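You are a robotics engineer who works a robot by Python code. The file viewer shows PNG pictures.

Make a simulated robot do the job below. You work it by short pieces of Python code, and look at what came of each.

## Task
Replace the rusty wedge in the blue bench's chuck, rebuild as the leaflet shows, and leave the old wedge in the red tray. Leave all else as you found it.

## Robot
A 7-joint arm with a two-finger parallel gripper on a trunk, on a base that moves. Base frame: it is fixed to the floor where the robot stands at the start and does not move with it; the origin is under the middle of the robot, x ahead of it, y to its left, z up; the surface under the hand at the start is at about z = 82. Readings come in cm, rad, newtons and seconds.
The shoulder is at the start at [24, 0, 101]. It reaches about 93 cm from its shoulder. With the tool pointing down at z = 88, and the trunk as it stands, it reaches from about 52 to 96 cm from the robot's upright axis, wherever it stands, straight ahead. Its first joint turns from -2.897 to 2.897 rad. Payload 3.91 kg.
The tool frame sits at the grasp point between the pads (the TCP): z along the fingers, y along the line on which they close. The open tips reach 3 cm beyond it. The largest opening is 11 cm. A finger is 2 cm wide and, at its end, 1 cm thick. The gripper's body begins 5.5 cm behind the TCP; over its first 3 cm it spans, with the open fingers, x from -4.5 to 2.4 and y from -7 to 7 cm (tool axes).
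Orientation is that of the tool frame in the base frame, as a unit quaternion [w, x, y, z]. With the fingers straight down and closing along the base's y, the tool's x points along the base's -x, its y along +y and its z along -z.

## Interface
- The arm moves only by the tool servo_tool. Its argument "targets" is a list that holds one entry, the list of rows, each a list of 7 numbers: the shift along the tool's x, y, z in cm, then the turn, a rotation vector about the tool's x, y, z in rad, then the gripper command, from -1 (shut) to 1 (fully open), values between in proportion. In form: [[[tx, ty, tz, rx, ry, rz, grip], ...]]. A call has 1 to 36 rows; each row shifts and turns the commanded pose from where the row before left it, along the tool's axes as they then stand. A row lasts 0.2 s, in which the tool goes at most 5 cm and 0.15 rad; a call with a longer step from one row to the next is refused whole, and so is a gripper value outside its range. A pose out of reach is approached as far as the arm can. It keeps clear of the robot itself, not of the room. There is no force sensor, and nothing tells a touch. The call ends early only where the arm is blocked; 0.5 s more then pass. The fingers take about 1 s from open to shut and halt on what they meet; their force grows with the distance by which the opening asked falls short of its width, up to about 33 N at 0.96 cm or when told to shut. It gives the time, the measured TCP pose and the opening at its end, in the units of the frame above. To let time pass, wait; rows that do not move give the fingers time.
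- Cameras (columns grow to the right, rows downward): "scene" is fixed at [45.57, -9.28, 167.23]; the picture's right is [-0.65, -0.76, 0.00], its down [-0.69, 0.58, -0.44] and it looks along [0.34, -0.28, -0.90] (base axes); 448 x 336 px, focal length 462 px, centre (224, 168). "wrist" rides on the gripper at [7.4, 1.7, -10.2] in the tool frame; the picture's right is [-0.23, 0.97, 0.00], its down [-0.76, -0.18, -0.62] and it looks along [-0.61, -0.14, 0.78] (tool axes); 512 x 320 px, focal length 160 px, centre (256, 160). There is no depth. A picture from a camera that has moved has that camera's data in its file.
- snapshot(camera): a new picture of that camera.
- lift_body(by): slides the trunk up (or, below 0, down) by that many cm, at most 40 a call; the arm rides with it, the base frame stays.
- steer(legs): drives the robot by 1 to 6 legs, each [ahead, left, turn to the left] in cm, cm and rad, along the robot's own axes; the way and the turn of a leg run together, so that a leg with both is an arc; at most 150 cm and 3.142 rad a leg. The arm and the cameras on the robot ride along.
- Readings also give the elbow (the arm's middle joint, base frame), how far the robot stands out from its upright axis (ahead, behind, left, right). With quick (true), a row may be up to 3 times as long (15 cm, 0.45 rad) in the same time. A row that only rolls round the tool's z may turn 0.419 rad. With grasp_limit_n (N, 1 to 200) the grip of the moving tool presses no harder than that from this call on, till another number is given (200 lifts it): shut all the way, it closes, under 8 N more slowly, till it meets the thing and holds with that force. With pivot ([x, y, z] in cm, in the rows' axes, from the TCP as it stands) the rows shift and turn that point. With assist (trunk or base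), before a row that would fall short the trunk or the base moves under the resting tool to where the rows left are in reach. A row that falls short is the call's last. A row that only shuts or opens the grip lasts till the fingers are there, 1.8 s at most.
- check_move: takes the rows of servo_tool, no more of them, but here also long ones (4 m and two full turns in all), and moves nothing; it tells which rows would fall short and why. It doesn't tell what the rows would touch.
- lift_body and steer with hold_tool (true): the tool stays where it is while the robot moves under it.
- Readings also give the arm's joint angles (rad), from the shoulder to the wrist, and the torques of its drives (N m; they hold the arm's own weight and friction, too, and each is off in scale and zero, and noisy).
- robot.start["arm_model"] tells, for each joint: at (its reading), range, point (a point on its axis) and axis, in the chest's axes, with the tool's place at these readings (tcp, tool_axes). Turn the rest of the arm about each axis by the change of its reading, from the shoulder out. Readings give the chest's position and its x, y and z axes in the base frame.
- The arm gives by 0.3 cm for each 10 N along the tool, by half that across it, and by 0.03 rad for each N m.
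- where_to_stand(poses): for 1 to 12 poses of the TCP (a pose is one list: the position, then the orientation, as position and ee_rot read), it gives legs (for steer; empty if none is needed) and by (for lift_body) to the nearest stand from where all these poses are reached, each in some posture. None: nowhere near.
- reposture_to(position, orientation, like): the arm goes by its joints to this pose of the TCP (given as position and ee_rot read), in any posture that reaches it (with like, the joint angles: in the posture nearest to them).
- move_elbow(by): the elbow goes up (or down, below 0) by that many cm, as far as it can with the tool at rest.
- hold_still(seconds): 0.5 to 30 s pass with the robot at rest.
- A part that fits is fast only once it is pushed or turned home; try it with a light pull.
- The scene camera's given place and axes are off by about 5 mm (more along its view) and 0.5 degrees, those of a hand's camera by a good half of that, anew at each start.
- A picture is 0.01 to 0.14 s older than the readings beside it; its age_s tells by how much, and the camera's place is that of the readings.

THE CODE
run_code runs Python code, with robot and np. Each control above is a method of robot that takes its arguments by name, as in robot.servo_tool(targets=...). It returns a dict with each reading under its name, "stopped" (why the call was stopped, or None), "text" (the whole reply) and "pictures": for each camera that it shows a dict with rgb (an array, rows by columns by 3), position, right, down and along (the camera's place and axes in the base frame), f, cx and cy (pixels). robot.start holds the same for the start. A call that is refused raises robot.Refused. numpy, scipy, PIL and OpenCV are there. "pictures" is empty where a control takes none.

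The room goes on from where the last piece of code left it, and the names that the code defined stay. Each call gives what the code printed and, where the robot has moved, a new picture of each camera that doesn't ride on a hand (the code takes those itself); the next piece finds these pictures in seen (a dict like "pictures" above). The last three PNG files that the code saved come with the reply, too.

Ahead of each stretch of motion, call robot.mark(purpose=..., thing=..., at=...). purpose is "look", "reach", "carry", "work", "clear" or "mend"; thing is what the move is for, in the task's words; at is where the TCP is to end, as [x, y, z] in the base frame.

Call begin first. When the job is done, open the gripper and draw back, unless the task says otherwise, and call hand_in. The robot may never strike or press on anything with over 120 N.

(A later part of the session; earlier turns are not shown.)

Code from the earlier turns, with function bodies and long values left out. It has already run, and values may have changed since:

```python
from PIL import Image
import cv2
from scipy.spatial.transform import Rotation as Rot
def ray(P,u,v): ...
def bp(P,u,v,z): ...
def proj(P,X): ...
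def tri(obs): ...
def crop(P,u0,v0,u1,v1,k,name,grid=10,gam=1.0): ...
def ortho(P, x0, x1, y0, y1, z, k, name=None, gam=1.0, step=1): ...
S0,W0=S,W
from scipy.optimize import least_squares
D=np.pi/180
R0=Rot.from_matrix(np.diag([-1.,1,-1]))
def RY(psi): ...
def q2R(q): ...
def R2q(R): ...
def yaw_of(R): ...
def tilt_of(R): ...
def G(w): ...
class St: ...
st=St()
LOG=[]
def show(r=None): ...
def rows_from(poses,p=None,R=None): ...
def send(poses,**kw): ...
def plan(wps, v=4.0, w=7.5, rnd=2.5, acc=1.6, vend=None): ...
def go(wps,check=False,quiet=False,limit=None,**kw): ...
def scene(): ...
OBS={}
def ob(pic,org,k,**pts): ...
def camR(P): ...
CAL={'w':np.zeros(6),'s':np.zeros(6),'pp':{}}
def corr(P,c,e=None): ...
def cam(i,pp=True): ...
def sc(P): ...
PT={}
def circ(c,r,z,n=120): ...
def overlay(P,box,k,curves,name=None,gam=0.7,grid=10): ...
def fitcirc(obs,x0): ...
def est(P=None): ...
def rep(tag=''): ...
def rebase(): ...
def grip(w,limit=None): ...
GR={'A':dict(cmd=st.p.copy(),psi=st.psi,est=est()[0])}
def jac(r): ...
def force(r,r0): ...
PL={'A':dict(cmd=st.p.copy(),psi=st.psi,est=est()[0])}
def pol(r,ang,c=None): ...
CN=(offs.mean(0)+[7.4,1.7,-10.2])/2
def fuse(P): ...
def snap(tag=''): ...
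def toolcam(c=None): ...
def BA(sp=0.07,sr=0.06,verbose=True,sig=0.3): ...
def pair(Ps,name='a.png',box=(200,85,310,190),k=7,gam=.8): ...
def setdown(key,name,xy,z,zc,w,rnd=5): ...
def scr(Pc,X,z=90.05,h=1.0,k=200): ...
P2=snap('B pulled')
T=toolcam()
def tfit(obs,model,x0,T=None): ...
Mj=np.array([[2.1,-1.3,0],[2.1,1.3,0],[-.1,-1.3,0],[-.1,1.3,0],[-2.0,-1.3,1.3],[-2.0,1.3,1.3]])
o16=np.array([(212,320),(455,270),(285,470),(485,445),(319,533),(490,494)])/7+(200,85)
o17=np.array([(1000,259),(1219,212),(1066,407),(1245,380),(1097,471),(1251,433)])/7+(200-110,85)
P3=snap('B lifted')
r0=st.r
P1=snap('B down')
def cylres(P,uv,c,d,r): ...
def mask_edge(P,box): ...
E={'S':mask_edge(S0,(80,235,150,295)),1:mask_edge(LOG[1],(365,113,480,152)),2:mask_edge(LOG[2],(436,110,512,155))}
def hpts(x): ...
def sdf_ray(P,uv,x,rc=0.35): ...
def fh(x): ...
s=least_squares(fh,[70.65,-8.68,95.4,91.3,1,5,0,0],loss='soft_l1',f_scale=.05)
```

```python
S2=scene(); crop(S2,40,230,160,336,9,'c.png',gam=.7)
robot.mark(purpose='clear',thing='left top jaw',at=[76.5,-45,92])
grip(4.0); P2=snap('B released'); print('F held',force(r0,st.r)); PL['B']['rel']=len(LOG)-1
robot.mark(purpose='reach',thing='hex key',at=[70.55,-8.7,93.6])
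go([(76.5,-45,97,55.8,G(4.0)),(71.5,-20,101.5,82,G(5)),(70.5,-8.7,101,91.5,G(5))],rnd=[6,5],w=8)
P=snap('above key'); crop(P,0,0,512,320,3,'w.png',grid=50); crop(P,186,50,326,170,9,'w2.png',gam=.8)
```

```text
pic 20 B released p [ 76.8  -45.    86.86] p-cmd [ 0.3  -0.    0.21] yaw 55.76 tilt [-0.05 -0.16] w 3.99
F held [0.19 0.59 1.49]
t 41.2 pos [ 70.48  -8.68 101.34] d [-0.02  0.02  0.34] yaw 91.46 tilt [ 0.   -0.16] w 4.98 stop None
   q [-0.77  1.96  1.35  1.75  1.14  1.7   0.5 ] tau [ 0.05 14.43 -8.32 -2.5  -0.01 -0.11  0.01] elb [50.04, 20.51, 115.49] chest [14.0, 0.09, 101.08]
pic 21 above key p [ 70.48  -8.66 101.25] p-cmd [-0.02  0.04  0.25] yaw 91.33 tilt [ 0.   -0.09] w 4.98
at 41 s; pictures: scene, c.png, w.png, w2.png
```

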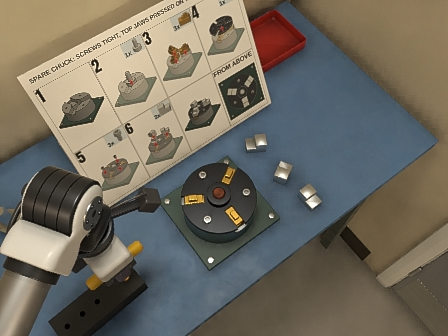

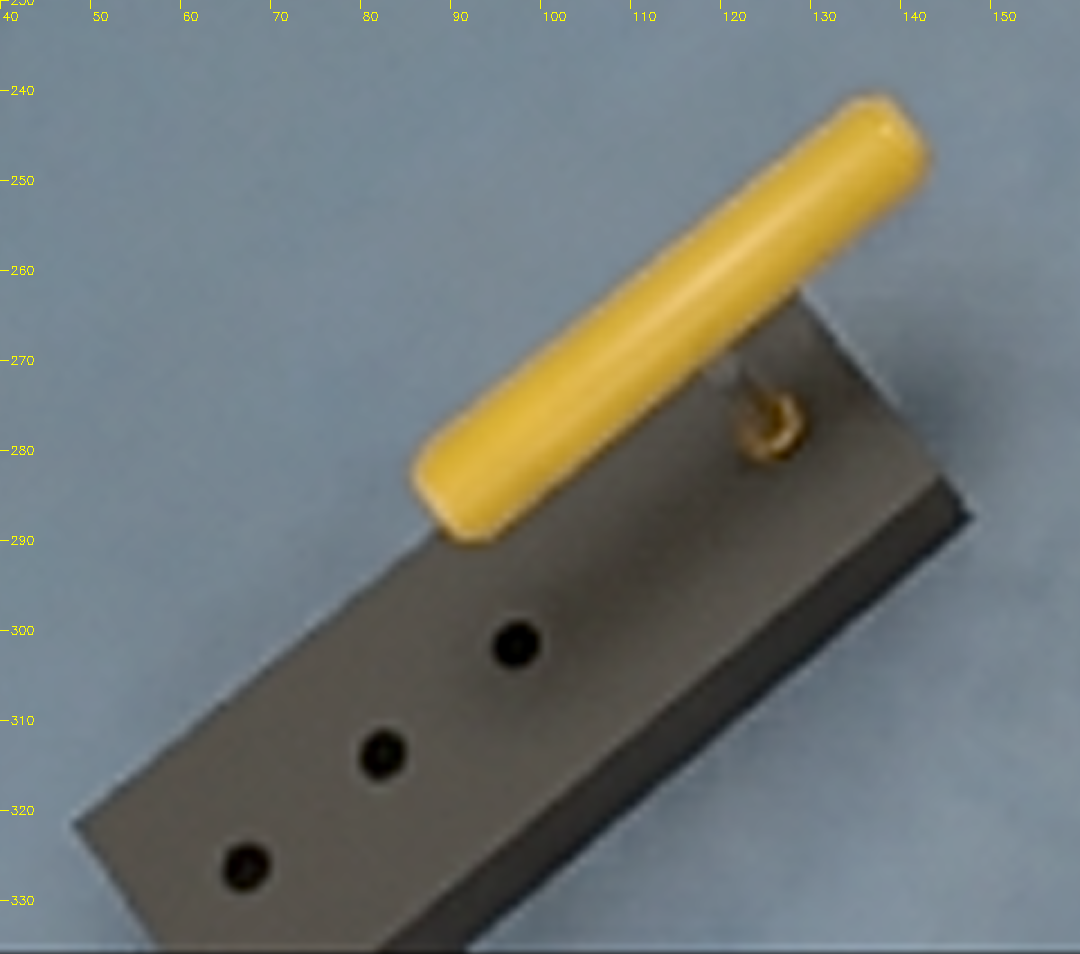

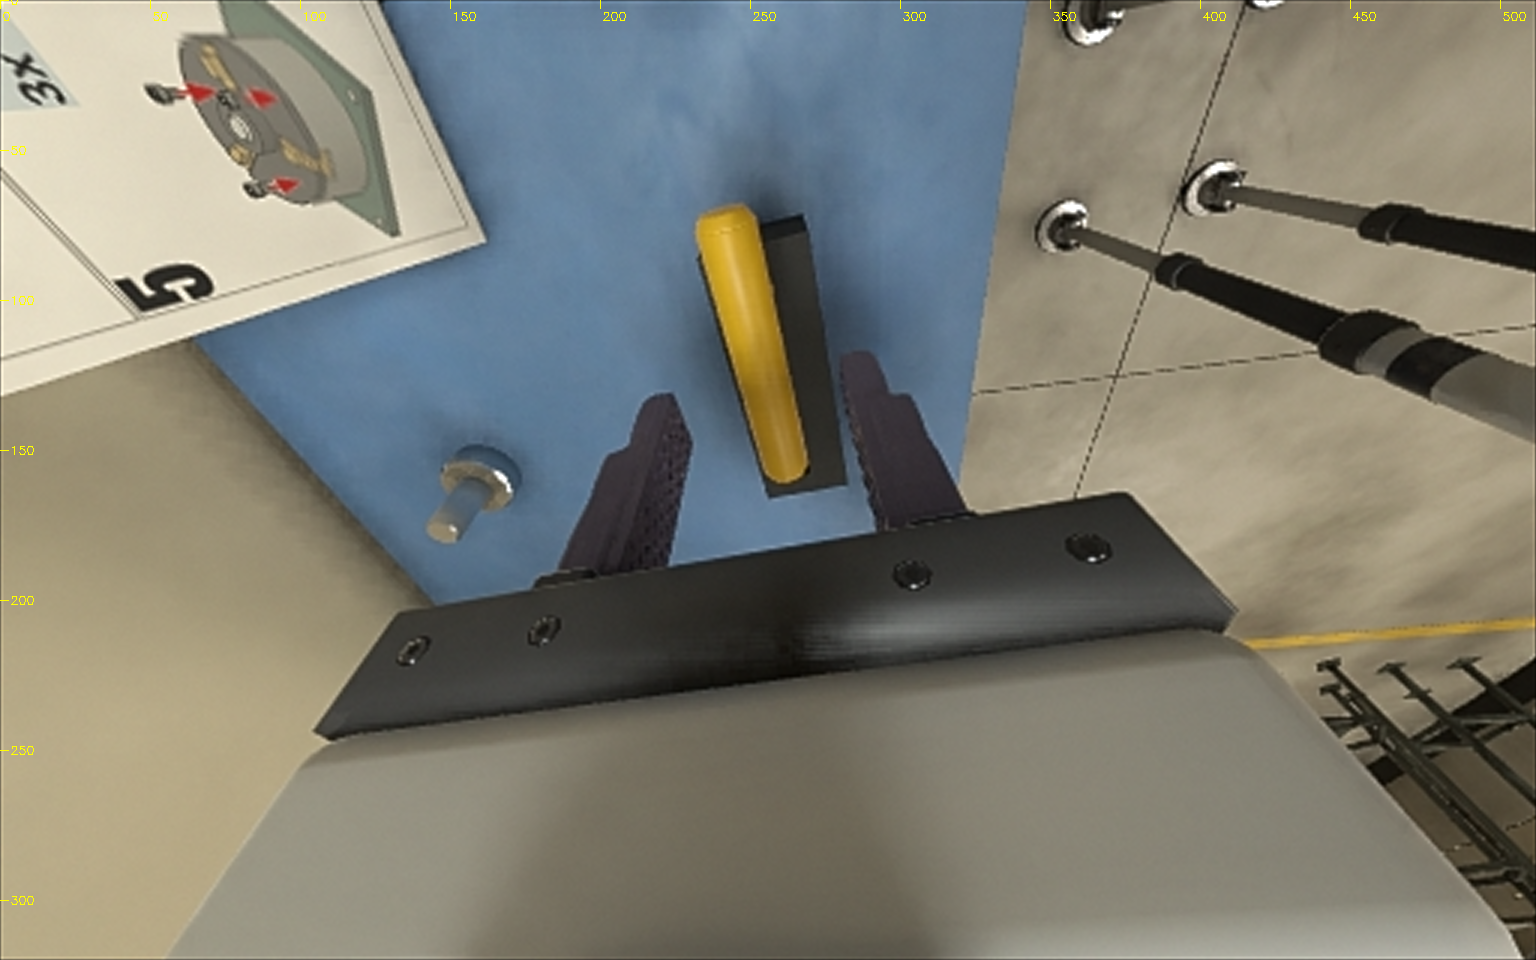

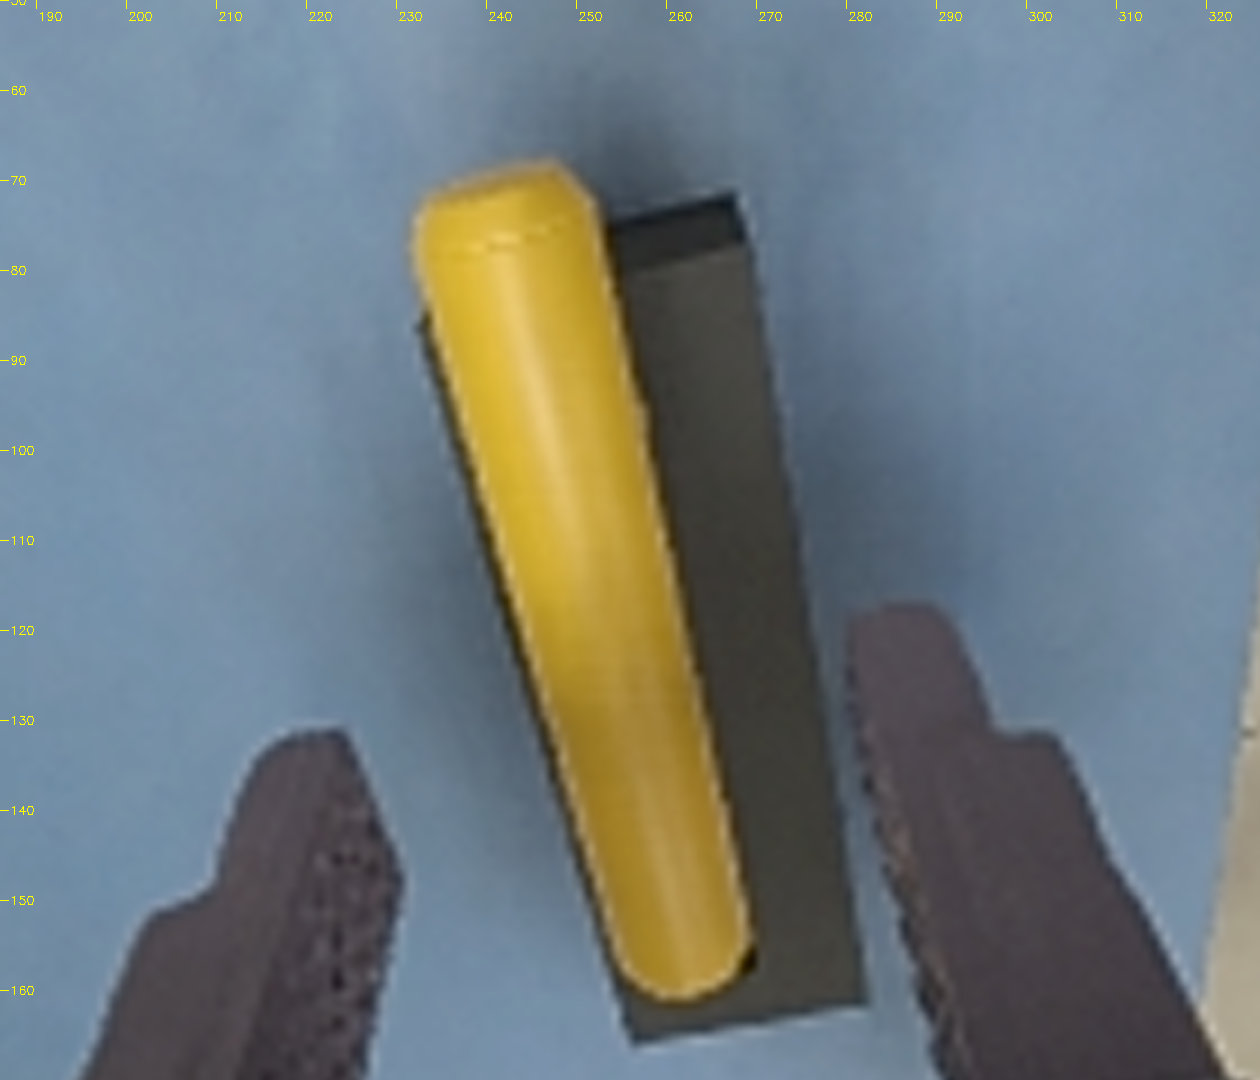

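```python
ob(21,(186,50),9,kNRb=(735,192),kNR=(750,244),kFR=(417,325),kNL=(868,1004),kFL=(634,1046))
ob('S',(40,230),9,kb=(771,424),kNR=(940,474),kNRb=(973,517))
ob(21,(0,0),3,nwT=(443,529),lBL=(487,241)); ob(1,(340,45),8,nwT=(557,1198)); ob(2,(0,0),3,nwT=(1362,603)); ob(3,(0,0),3,nwT=(1432,666)); ob('S',(0,0),3,lBL=(315,631)); ob(15,(176,80),9,lBL=(770,884)); ob(10,(0,0),3,lBL=(535,545))
BA(verbose=['sF','sR','sL','wt','kb','h1','h2','h3','kNR','kNL','kFR','kFL','kNRb','nwT','lBL']); print(CAL['pp'][21])
def mask_edge(P,box):
    im=cv2.resize(P['rgb'].astype(np.float32),None,fx=4,fy=4,interpolation=cv2.INTER_LINEAR); s=(im[...,0]-im[...,2])
    sub=s[box[1]*4:box[3]*4,box[0]*4:box[2]*4]; th=(np.percentile(sub,92)*0.8+np.percentile(sub,15))/2
    m=(s>th).astype(np.uint8); mm=np.zeros_like(m); mm[box[1]*4:box[3]*4,box[0]*4:box[2]*4]=1; m*=mm
    cs,_=cv2.findContours(m,cv2.RETR_EXTERNAL,cv2.CHAIN_APPROX_NONE); c=max(cs,key=len)[:,0,:]; return (c+.5)/4
E={'S':mask_edge(S0,(80,235,150,295)),1:mask_edge(LOG[1],(365,113,480,152)),2:mask_edge(LOG[2],(436,110,512,155)),21:mask_edge(LOG[21],(228,62,275,166))}
def fh(x): return np.concatenate([(sdf_ray(cam(i),E[i][::6][E[i][::6,0]<509],x)-x[7]*(1 if i=='S' else 0)) for i in E])
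s=least_squares(fh,[70.65,-8.68,95.4,91.3,1,5,0,0],loss='soft_l1',f_scale=.05); print(np.round(s.x,3).tolist(),np.std(s.fun)); HK=s.x
c,d,r,hl=hpts(HK)
cur=[np.array([c-d*hl,c+d*hl]),np.array([c,PT['kb']]),np.array([c,c-[0,0,9]])]
a=overlay(cam(1),(360,95,490,160),8,cur); b=overlay(cam(2),(382,75,512,160),8,cur)
Image.fromarray(np.vstack([a,b])).save('a.png')
```

```text
w [ 0.1   0.11  0.01 -0.05  0.32  0.15] [0.03 0.06 0.1  0.11 0.1  0.1 ] fing [0.97 0.08 3.  ]
s [-0.07 -0.08  0.49  0.15  0.41  0.2 ] [0.26 0.26 0.21 0.18 0.18 0.12]
sF [ 75.84 -30.38  90.1 ] [0.08 0.04 0.15] 4
sR [ 67.99 -34.24  90.15] [0.04 0.04 0.11] 5
sL [ 68.63 -25.52  90.1 ] [0.04 0.03 0.11] 8
wt [ 70.79 -30.07  91.12] [0.04 0.03 0.11] 5
h1 [70.5  -2.66 86.28] [0.07 0.07 0.13] 4
h2 [70.42  0.34 86.26] [0.08 0.08 0.14] 3
h3 [70.37  3.37 86.25] [0.08 0.1  0.15] 2
kFL [73.05  5.4  86.32] [0.09 0.1  0.15] 3
kNR [ 67.93 -10.67  86.17] [0.05 0.05 0.12] 6
kFR [ 73.41 -10.58  86.29] [0.06 0.06 0.13] 5
kNL [67.61  5.24 86.32] [0.09 0.18 0.2 ] 2
kb [70.52 -8.71 87.11] [0.06 0.06 0.12] 6
kNRb [ 67.9  -10.71  81.89] [0.05 0.05 0.13] 7
nwT [94.7   2.08 88.22] [0.27 0.22 0.22] 4
lBL [ 85.21 -13.06  82.5 ] [0.08 0.07 0.15] 4
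rms 0.2183555440152655 [('nwT', 21, array([0.96, 0.5 ]))]
[ 0.05  0.02 -0.01 -0.   -0.02  0.05]
[70.532, -8.698, 95.628, 91.248, 0.922, 4.959, 0.001, 0.034] 0.05342060580814295
at 41 s; pictures: a.png
```

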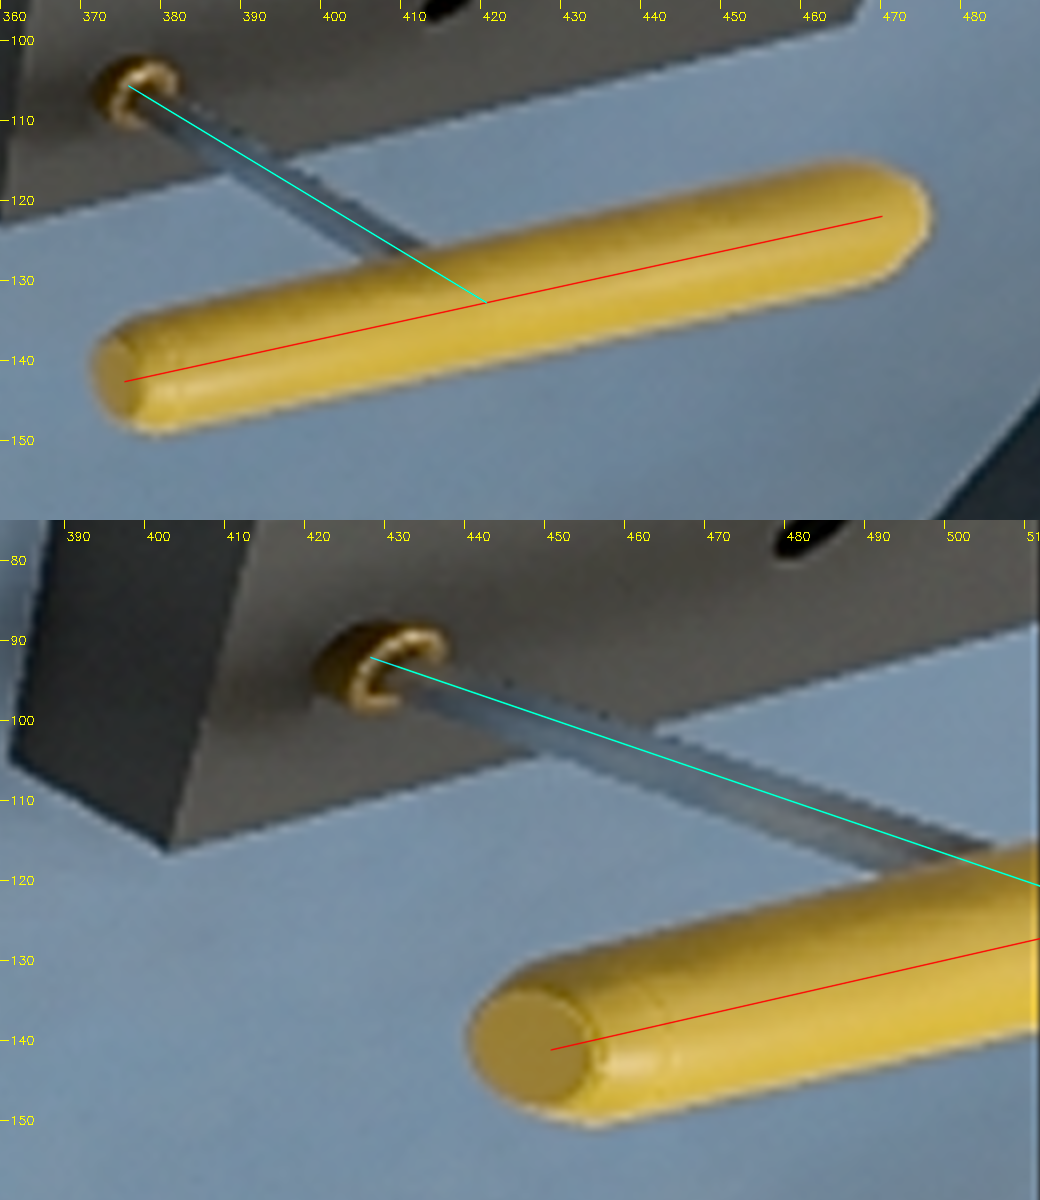

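```python
RC=Rot.from_rotvec(np.array([0.16,-0.04,0])*D)
def RY(psi): return RC*Rot.from_euler('z',psi*D)*R0
go([(70.5,-8.73,93.45,91.3,G(3.0))],v=2.0,acc=1.0)
P=snap('at key'); crop(P,196,50,316,190,8,'a.png',gam=.8)
def handle_in_tool(P,x0=(0,0,-2)):
    e=mask_edge(P,(215,60,290,186)); e=e[e[:,1]<172][::5]; T=toolcam()
    def f(y): return sdf_ray(T,e,np.r_[y[0],y[1],x0[2],y[2],HK[4],HK[5],0])
    s=least_squares(f,[x0[0],x0[1],0],loss='soft_l1',f_scale=.03); return s.x,np.std(s.fun)
print(handle_in_tool(P))
```

```text
t 42.8 pos [70.25 -8.9  93.53] d [-0.25 -0.17  0.08] yaw 91.54 tilt [ 0.   -0.16] w 2.95 stop None
   q [-0.78  1.87  1.46  1.85  1.25  1.59  0.45] tau [-0.14 13.87 -8.68 -2.09 -0.06  0.    0.09] elb [50.76, 21.53, 111.9] chest [14.0, 0.09, 101.08]
pic 22 at key p [70.3  -8.82 93.55] p-cmd [-0.2  -0.09  0.1 ] yaw 91.44 tilt [ 0.08 -0.08] w 2.95
(array([-0.06, -0.41,  3.11]), np.float64(0.1158268174691741))
at 43 s; pictures: scene, a.png
```

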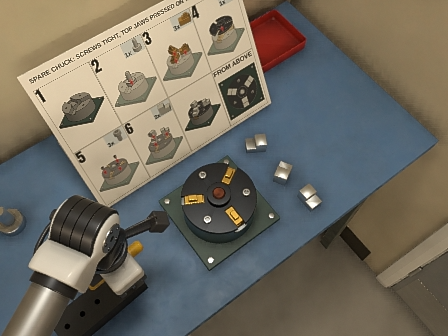

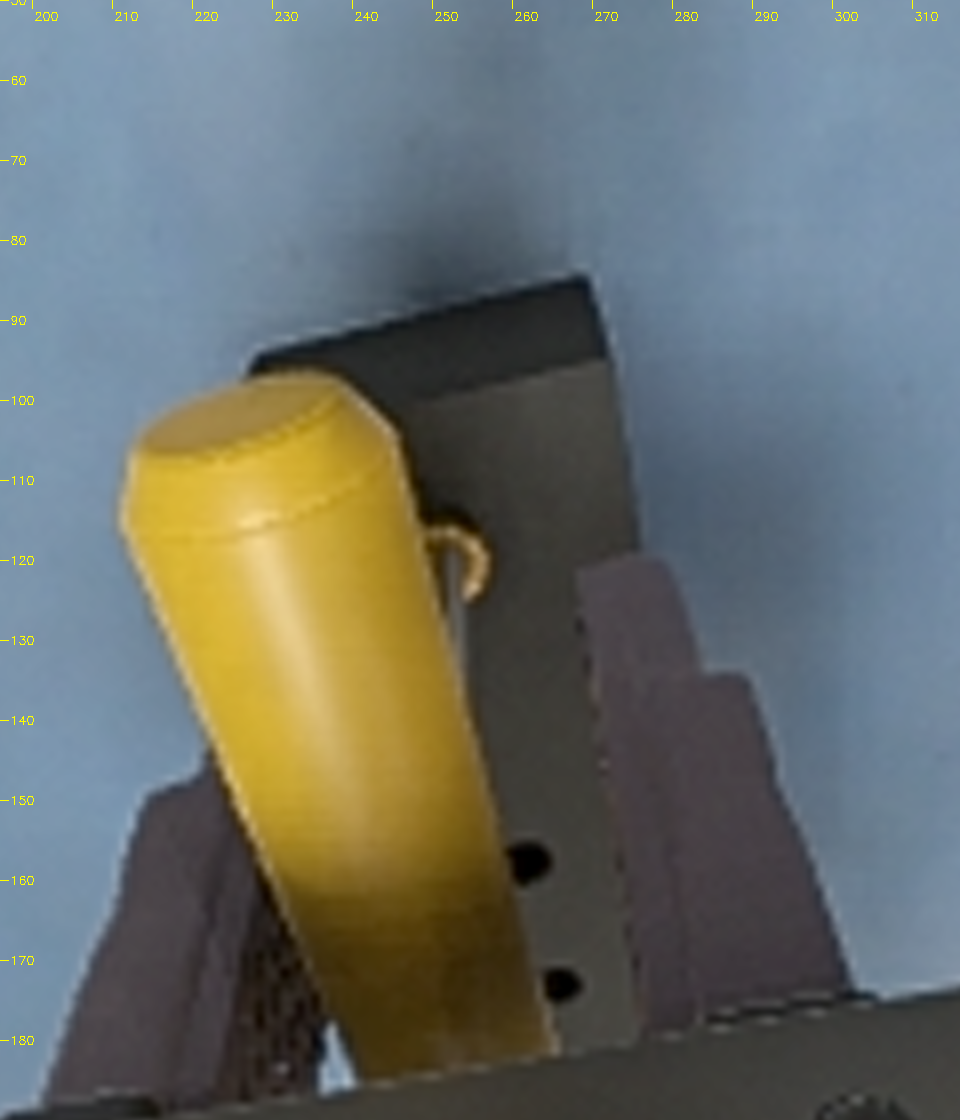

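```python
def handle_in_tool(P,z=-2.05,full=False):
    e=mask_edge(P,(205,60,290,186)); e=e[e[:,1]<158][::4]; T=toolcam()
    def f(y): return sdf_ray(T,e,np.r_[y[0],y[1],z,y[2],y[3],HK[5],0],rc=0.45)
    s=least_squares(f,[0,0,0,HK[4]],loss='soft_l1',f_scale=.03); return s.x,np.std(s.fun)
print(handle_in_tool(P))
def locate(i,pts=None,sp=0.1,sr=0.08,sig=0.3):
    pts=pts or {n:OBS[n][i] for n in OBS if i in OBS[n] and n in PT}
    X=np.array([PT[n] for n in pts]); uv=np.array(list(pts.values()))
    s=least_squares(lambda e:np.r_[((proj(corr(LOG[i],CAL['w'],e),X)-uv)/sig).ravel(),e/([sp]*3+[sr]*3)],np.zeros(6),loss='soft_l1',f_scale=2)
    e=s.x; CAL['pp'][i]=e; Rc=Rot.from_rotvec(e[3:]*D)*LOG[i]['Rc']; p=LOG[i]['position']+e[:3]-Rc.apply(CN); LOG[i]['pv']=p; LOG[i]['Rv']=Rc
    print('located',i,'tcp',p,'yaw %.2f'%yaw_of(Rc),'tilt',tilt_of(Rc),'res',dict(zip(pts,np.round(s.fun[:-6].reshape(-1,2)*sig,1).tolist()))); return p,Rc
ob(22,(196,50),8,kNRb=(588,275),kNR=(608,358),h1=(527,862),h2=(561,984))
locate(22)
```

```text
(array([-0.04, -0.37,  1.93,  0.98]), np.float64(0.0877396385565515))
located 22 tcp [70.3  -8.8  93.52] yaw 91.42 tilt [ 0.08 -0.09] res {'h1': [-0.0, -0.1], 'h2': [-0.2, -0.0], 'kNR': [0.2, 0.2], 'kNRb': [0.0, -0.0]}
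at 43 s; pictures: none, as the robot has not moved
```

```python
def patch_track(i0,i1,names,h=5):
    # follow known landmarks from picture i0 into i1 by their plane-warped patches
    out={}
    A=cam(i0); B=corr(LOG[i1],CAL['w'])
    for n in names:
        X=PT[n]; k=25; r=0.9
        def pt(Pc,r):
            g=(np.arange(int(2*r*k))+.5)/k-r; Xs=np.stack(list(np.meshgrid(X[0]+g,X[1]+g,indexing='ij'))+[np.full((len(g),len(g)),X[2])],-1)
            uv=proj(Pc,Xs).astype(np.float32)-.5; return cv2.remap(Pc['rgb'].astype(np.float32),uv[...,0],uv[...,1],cv2.INTER_CUBIC)
        a=pt(A,0.8); b=pt(B,1.4); m=cv2.matchTemplate(b,a,cv2.TM_CCOEFF_NORMED); m=cv2.resize(m,None,fx=4,fy=4,interpolation=cv2.INTER_CUBIC)
        _,mx,_,(j,i)=cv2.minMaxLoc(m); d=(np.array([i,j])+.5)/4/k-.5/k-(b.shape[0]-a.shape[0])/2/k
        out[n]=tuple(proj(B,X+np.r_[d,0])); 
        if mx<0.7: print('weak',n,mx); del out[n]
    return out
go([(70.7,-8.65,93.5,91.25,G(2.6))],v=0.3,acc=0.5)
P=snap('at key 2'); locate(23,patch_track(22,23,['h1','h2','kNR','kNRb']))
```

```text
t 43.8 pos [70.56 -8.77 93.61] d [-0.14 -0.12  0.11] yaw 91.46 tilt [ 0.   -0.16] w 2.55 stop None
   q [-0.78  1.87  1.46  1.84  1.25  1.59  0.46] tau [-0.06 14.15 -8.42 -1.88 -0.06 -0.01  0.03] elb [50.84, 21.3, 112.42] chest [14.0, 0.09, 101.08]
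pic 23 at key 2 p [70.63 -8.7  93.63] p-cmd [-0.07 -0.05  0.13] yaw 91.33 tilt [ 0.13 -0.09] w 2.55
weak h1 0.6401877403259277
weak h2 0.5801485180854797
located 23 tcp [70.65 -8.7  93.63] yaw 91.32 tilt [ 0.15 -0.09] res {'kNR': [0.1, -0.1], 'kNRb': [-0.2, 0.1]}
at 44 s; pictures: scene
```

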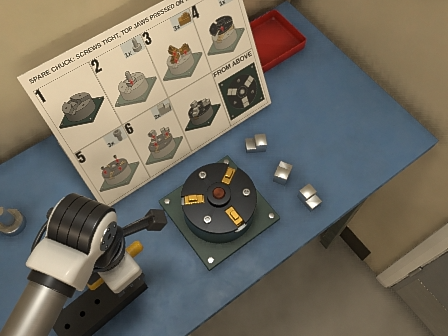

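```python
go([(70.6,-8.66,93.5,91.25,-1)],v=0.3,acc=0.5,quiet=True); r0=st.r; grip(None)
P1=snap('key gripped'); print('F',force(st.r,r0)); locate(24,patch_track(22,24,['kNR','kNRb']))
GR['key']=dict(cmd=st.p.copy(),psi=st.psi,est=P1['pv'],pic=len(LOG)-1)
robot.mark(purpose='carry',thing='hex key',at=[68.63,-25.52,100])
go([(70.6,-8.66,100.5,91.25,-1)],v=1.5,acc=0.7)
P2=snap('key lifted'); pair([P1,P2],box=(205,70,295,190),k=8)
S3=scene(); crop(S3,60,210,180,320,9,'c.png',gam=.7)
```

```text
pic 24 key gripped p [70.62 -8.7  93.63] p-cmd [ 0.02 -0.04  0.13] yaw 91.32 tilt [ 0.14 -0.08] w 1.79
F [0.08 0.02 0.34]
located 24 tcp [70.65 -8.7  93.63] yaw 91.32 tilt [ 0.16 -0.08] res {'kNR': [0.1, -0.1], 'kNRb': [-0.2, 0.1]}
t 66.5 pos [ 70.55  -8.47 100.68] d [-0.05  0.19  0.18] yaw 91.46 tilt [ 0.08 -0.08] w 1.79 stop None
   q [-0.77  1.96  1.36  1.76  1.15  1.69  0.49] tau [ 0.01 14.09 -8.55 -2.83 -0.1   0.04 -0.01] elb [50.07, 20.63, 115.3] chest [14.0, 0.09, 101.08]
pic 25 key lifted p [ 70.55  -8.52 100.68] p-cmd [-0.05  0.14  0.18] yaw 91.34 tilt [ 0.07 -0.08] w 1.79
at 67 s; pictures: scene, a.png, c.png
```

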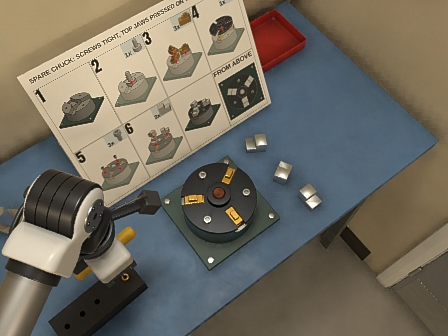

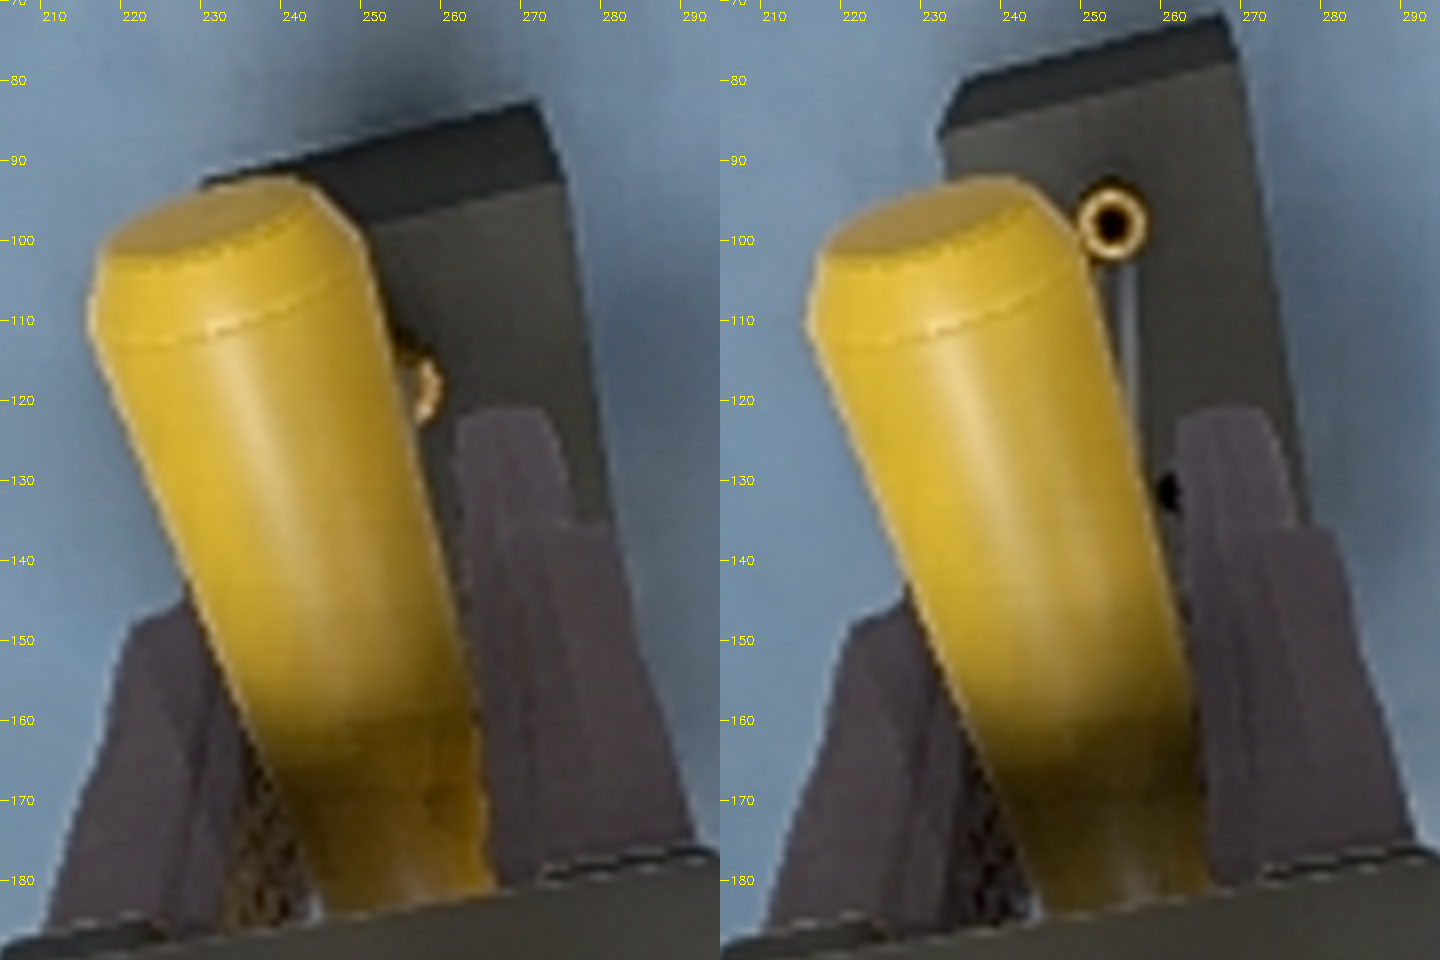

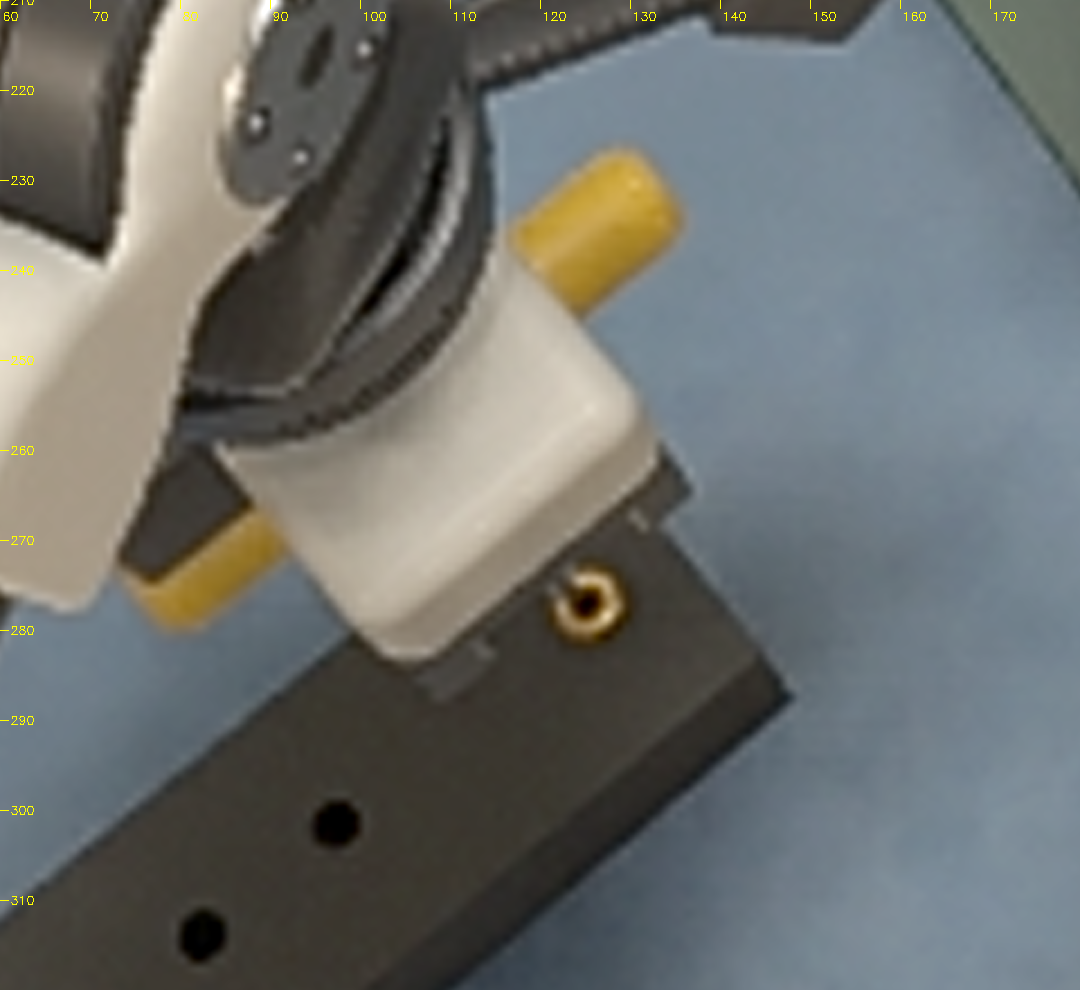

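```python
import inspect
def plan(wps,v=4.0,w=7.5,rnd=2.5,acc=1.6):
    pts=[np.r_[st.p,st.psi,st.g]]+[np.array(a[:5],float) for a in wps]
    vs=[(a[5] if len(a)>5 else v) for a in wps]
    def L(a,b): return max(np.linalg.norm(b[:3]-a[:3]),abs(b[3]-a[3])/w*v,1e-6)
    path=[pts[0]];vl=[]
    def line(a,b,vv):
        n=max(12,int(L(a,b)/0.05))
        for t in np.linspace(0,1,n)[1:]: path.append(a+(b-a)*t); vl.append(vv)
    cur=pts[0]
    for i in range(1,len(pts)):
        if i<len(pts)-1:
            a,b,c=pts[i-1],pts[i],pts[i+1]
            rr=rnd[i-1] if hasattr(rnd,'__len__') else rnd
            s=b+(a-b)*min(rr/L(a,b),0.5); e=b+(c-b)*min(rr/L(b,c),0.5)
            line(cur,s,vs[i-1])
            for t in np.linspace(0,1,60)[1:]:
                path.append((1-t)**2*s+2*t*(1-t)*b+t*t*e); vl.append(min(vs[i-1] if t<.5 else vs[i],max(1.0,rr*1.2)))
            cur=e
        else: line(cur,pts[i],vs[i-1])
    path=np.array(path); ds=np.array([L(path[i],path[i+1]) for i in range(len(path)-1)])
    vv=np.r_[0,np.minimum(vl[:-1],vl[1:]),0].astype(float)
    for i in range(1,len(vv)): vv[i]=min(vv[i],np.sqrt(vv[i-1]**2+2*acc*ds[i-1]))
    for i in range(len(vv)-2,-1,-1): vv[i]=min(vv[i],np.sqrt(vv[i+1]**2+2*acc*ds[i]))
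    T=np.r_[0,np.cumsum(ds/np.maximum((vv[1:]+vv[:-1])/2,1e-3))]
    n=max(1,int(np.ceil(T[-1])))
    return np.array([np.interp(np.linspace(0,T[-1],n+1)[1:],T,path[:,k]) for k in range(5)]).T
print(len(plan([(70.65,-8.66,100.5,91.25,-1)],v=.3,acc=.5)))
T=toolcam(); T['rgb']=P2['rgb']
def hexa(z,af=0.6,a0=0,c=(0,0)): t=np.arange(7)*60*D+a0*D; r=af/2/np.cos(30*D); return np.stack([c[0]+r*np.cos(t),c[1]+r*np.sin(t),np.full(7,z)],1)
a=crop(P2,240,90,270,135,22,None,gam=.7,grid=5); b=overlay(T,(240,90,270,135),22,[hexa(10),hexa(9),np.array([[0,0,10],[0,0,2]]),hexa(6)],grid=5)
Image.fromarray(np.hstack([a,b])).save('a.png')
ob(25,(205,70),8,kb=(1112-720,222),kNRb=(1226-720,12),kNR=(1239-720,59),kFR=(938-720,130)); locate(25)
print(P2['rgb'][98:112,250:261,1])
```

```text
1
located 25 tcp [ 70.58  -8.56 100.64] yaw 91.36 tilt [ 0.09 -0.1 ] res {'kNR': [-0.2, 0.0], 'kFR': [0.0, 0.5], 'kb': [0.5, -0.3], 'kNRb': [-0.3, -0.2]}
[[135 120  27   0   0  11  79 121  39  35  36]
 [100 123  46   0   3  26  97 113  38  33  36]
 [ 83 149 126  60  73  84 127  63  30  32  35]
 [ 82  76 128 173 179 130  74  29  32  33  37]
 [120  31  30  50  53  55  36  30  35  35  37]
 [119  53  51  29  29  54  60  33  35  35  37]
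 [117  72  59  38  38  59  63  32  34  36  36]
 [114  88  53  38  39  63  64  33  34  36  36]
 [116 117  56  37  39  65  68  34  35  35  37]
 [114 116  69  37  40  67  71  35  35  35  37]
 [114 113  78  37  39  69  74  35  34  36  35]
 [111 111  90  40  37  72  78  34  35  36  37]
 [109 113 116  44  37  73  81  35  36  35  37]
 [110 110 114  61  38  73  82  35  34  37  38]]
at 67 s; pictures: a.png
```

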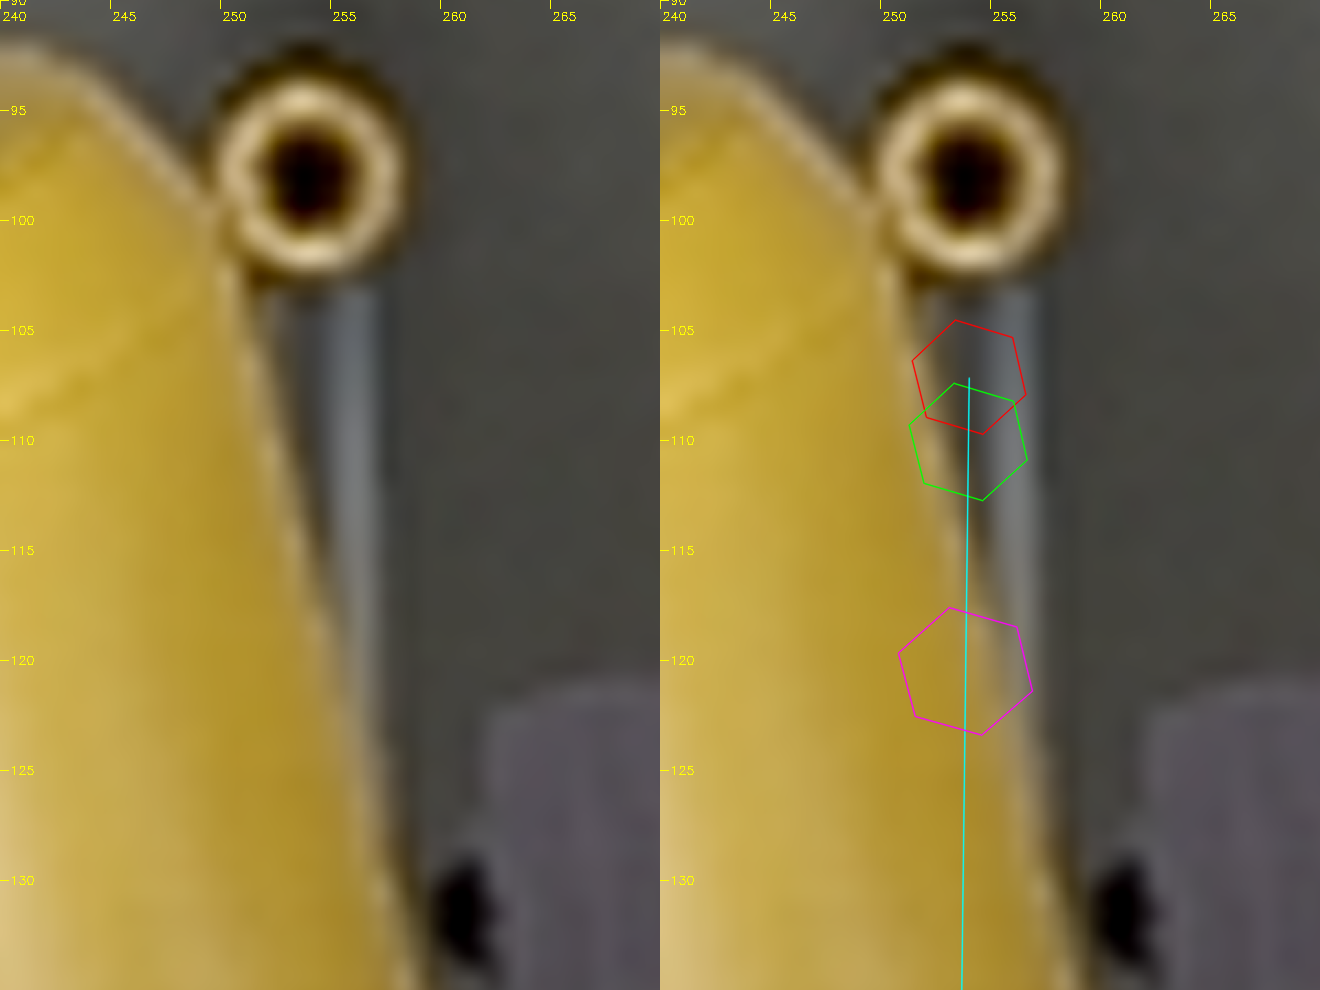

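```python
robot.mark(purpose='carry',thing='hex key',at=[68.63,-25.52,100.4])
go([(70.2,-12,102.8,68,-1),(68.63,-25.52,102.8,-34,-1),(68.63,-25.52,101.4,-34,-1,0.6)],rnd=[2,1.0],w=8)
P=snap('key over sL'); crop(P,0,0,512,320,3,'w.png',grid=50); 
def tipview(P,X=None,name='a.png',box=(236,88,272,124),k=20):
    i=[j for j,Q in enumerate(LOG) if Q is P][0]
    T=toolcam(); T['rgb']=P['rgb']
    a=crop(P,*box,k,None,gam=.7,grid=5); b=overlay(T,box,k,[hexa(TIP[2],a0=30,c=TIP[:2])],grid=5)
    if X is not None:
        uv=(proj(cam(i),circ(X,0.65,X[2]))-box[:2])*k; cv2.polylines(b,[(uv*8).astype(np.int32)],False,(0,255,0),1,cv2.LINE_AA,3)
    o=np.hstack([a,b])
    if name: Image.fromarray(o).save(name)
    return o
TIP=np.array([0,0.06,10.9])
tipview(P,PT['sL'])
ob(16,(200,85),7,sL=(689,100)); ob(17,(200,85),7,sL=(1410-770,45),sF=(808-770,192)); ob(18,(200,85),7,sF=(849-770,119))
Image.fromarray(np.hstack([scr(cam(16),PT['sL'],z=90.1)[:399,:399],scr(cam(17),PT['sL'],z=90.1)[:399,:399],scr(cam(17),PT['sF'],z=90.1)[:399,:399],scr(cam(18),PT['sF'],z=90.1)[:399,:399]])).save('b.png')
```

```text
t 71.2 pos [ 68.66 -25.46 101.62] d [0.03 0.06 0.22] yaw -33.72 tilt [ 0.04 -0.25] w 1.79 stop None
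   q [-0.32  1.85  1.29  1.59  1.28  1.83  2.38] tau [ 0.13 15.84 -8.51 -1.74 -0.05 -0.07 -0.02] elb [57.62, 7.37, 111.6] chest [13.96, -0.0, 100.83]
pic 26 key over sL p [ 68.64 -25.48 101.6 ] p-cmd [0.01 0.04 0.2 ] yaw -33.86 tilt [ 0.18 -0.23] w 1.79
at 71 s; pictures: scene, w.png, a.png, b.png
```

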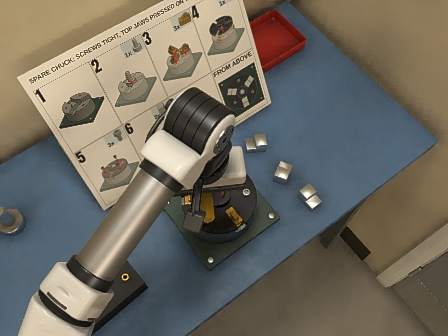

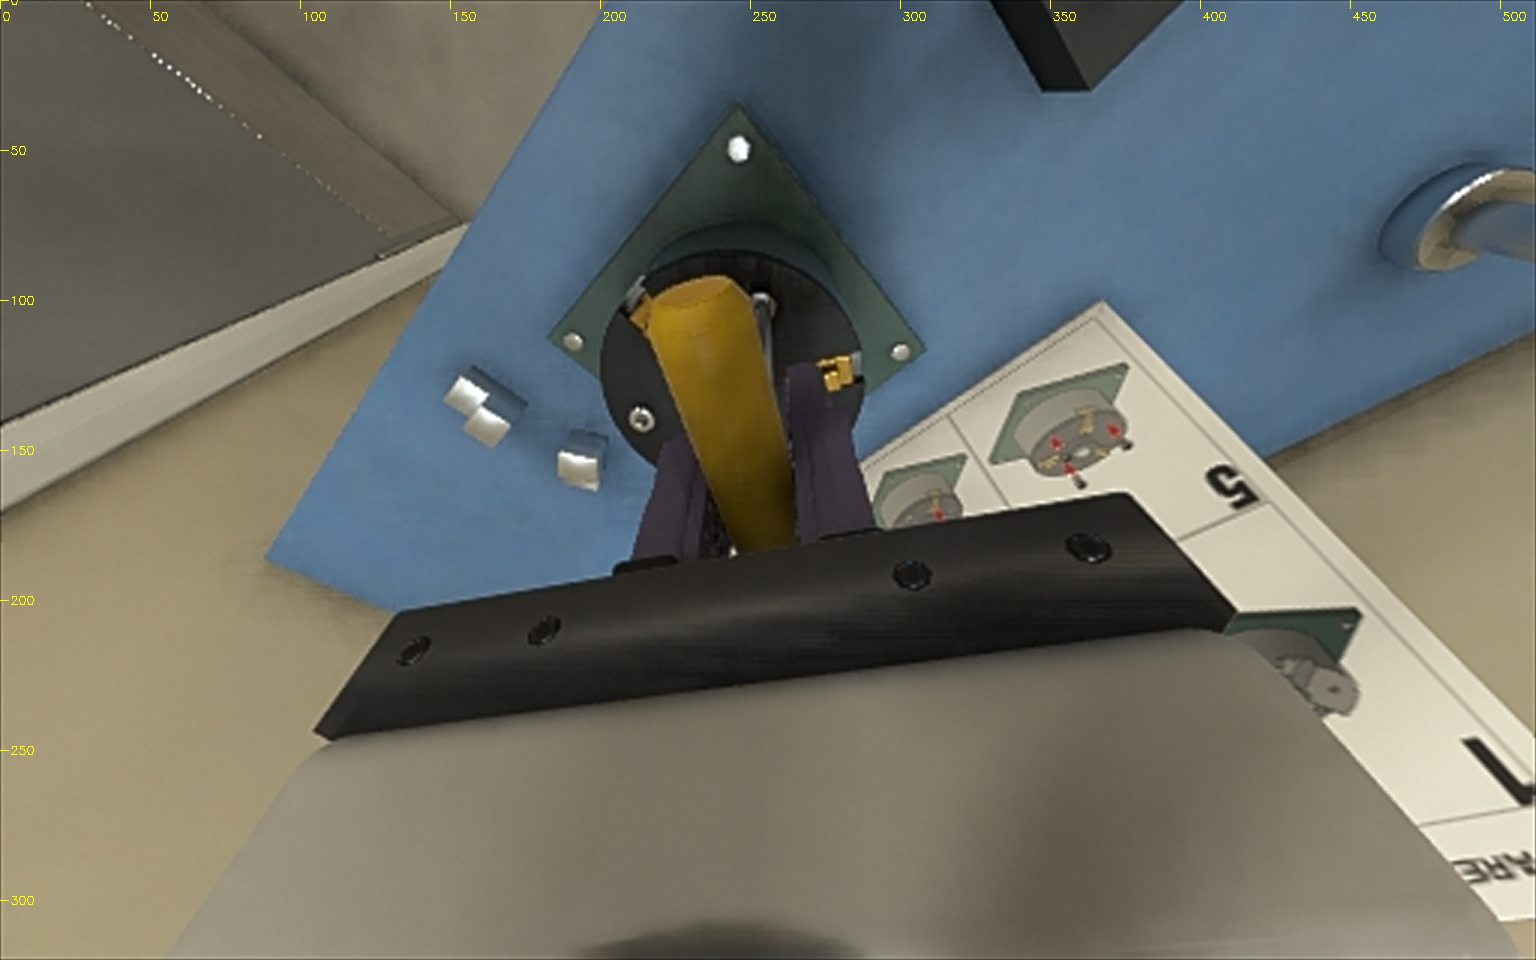

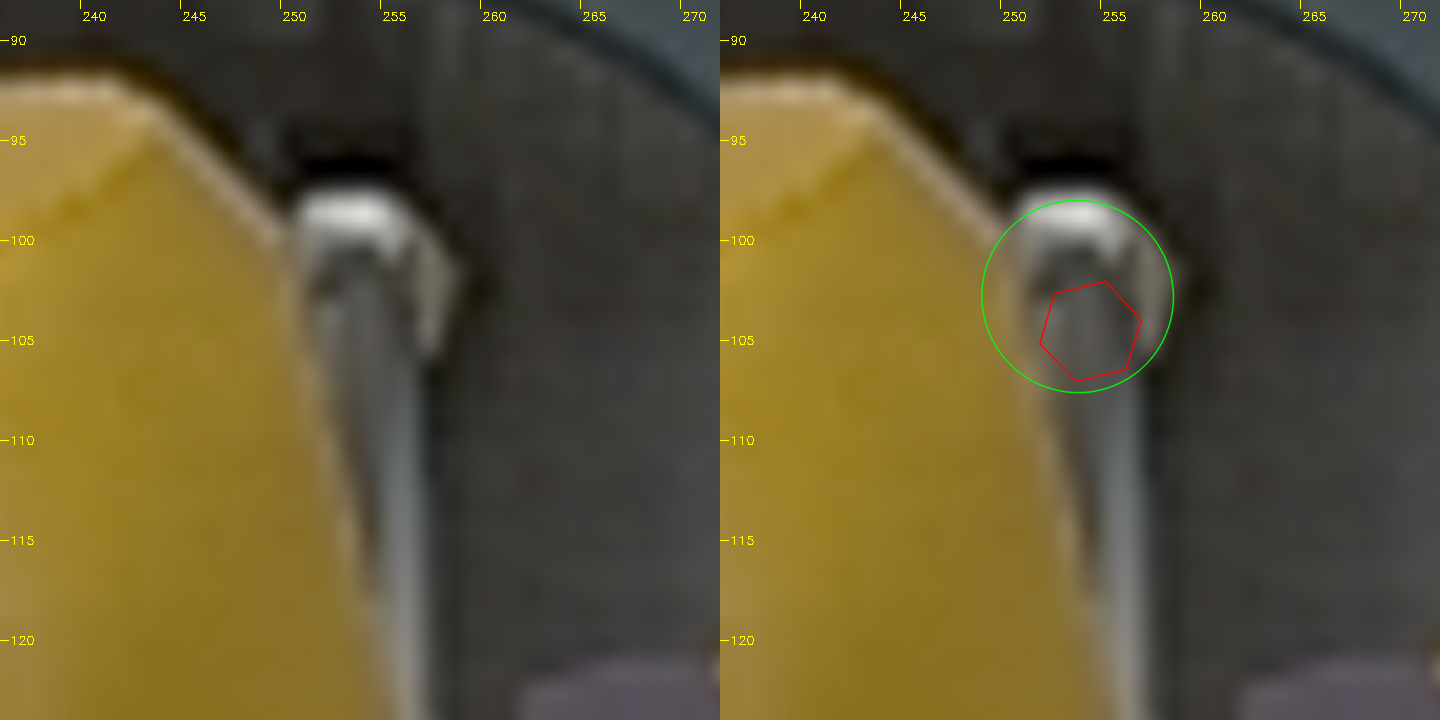

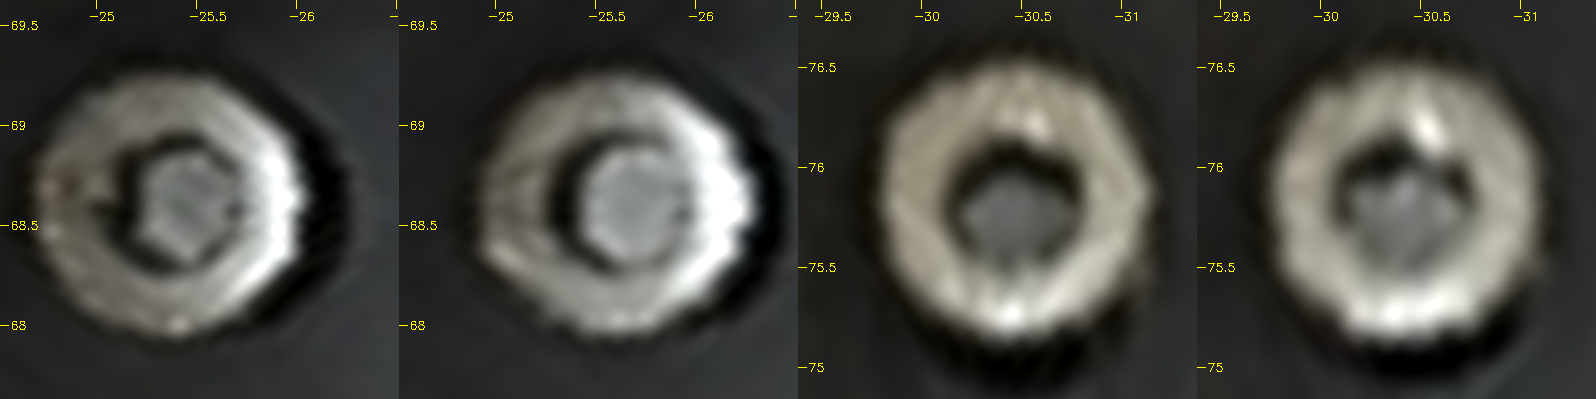

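```python
r0=st.r; F0=st.r
robot.mark(purpose='work',thing='left cover screw',at=[68.57,-25.53,100.5])
go([(68.57,-25.53,100.35,-34,-1)],v=0.3,acc=.5); print('F',force(st.r,r0))
P=snap('key in sL'); tipview(P,PT['sL'])
```

```text
t 72.4 pos [ 68.43 -25.51 101.43] d [-0.14  0.02  1.08] yaw -33.72 tilt [ 0.34 -0.46] w 1.79 stop None
   q [-0.32  1.84  1.29  1.6   1.29  1.82  2.38] tau [-0.68  9.88 -1.66  0.48 -0.01  0.32 -0.04] elb [57.7, 7.54, 111.34] chest [13.91, 0.0, 101.03]
F [ 0.37 -1.71 18.14]
pic 27 key in sL p [ 68.45 -25.49 101.36] p-cmd [-0.12  0.04  1.01] yaw -33.84 tilt [ 0.47 -0.45] w 1.79
at 72 s; pictures: scene, a.png
```

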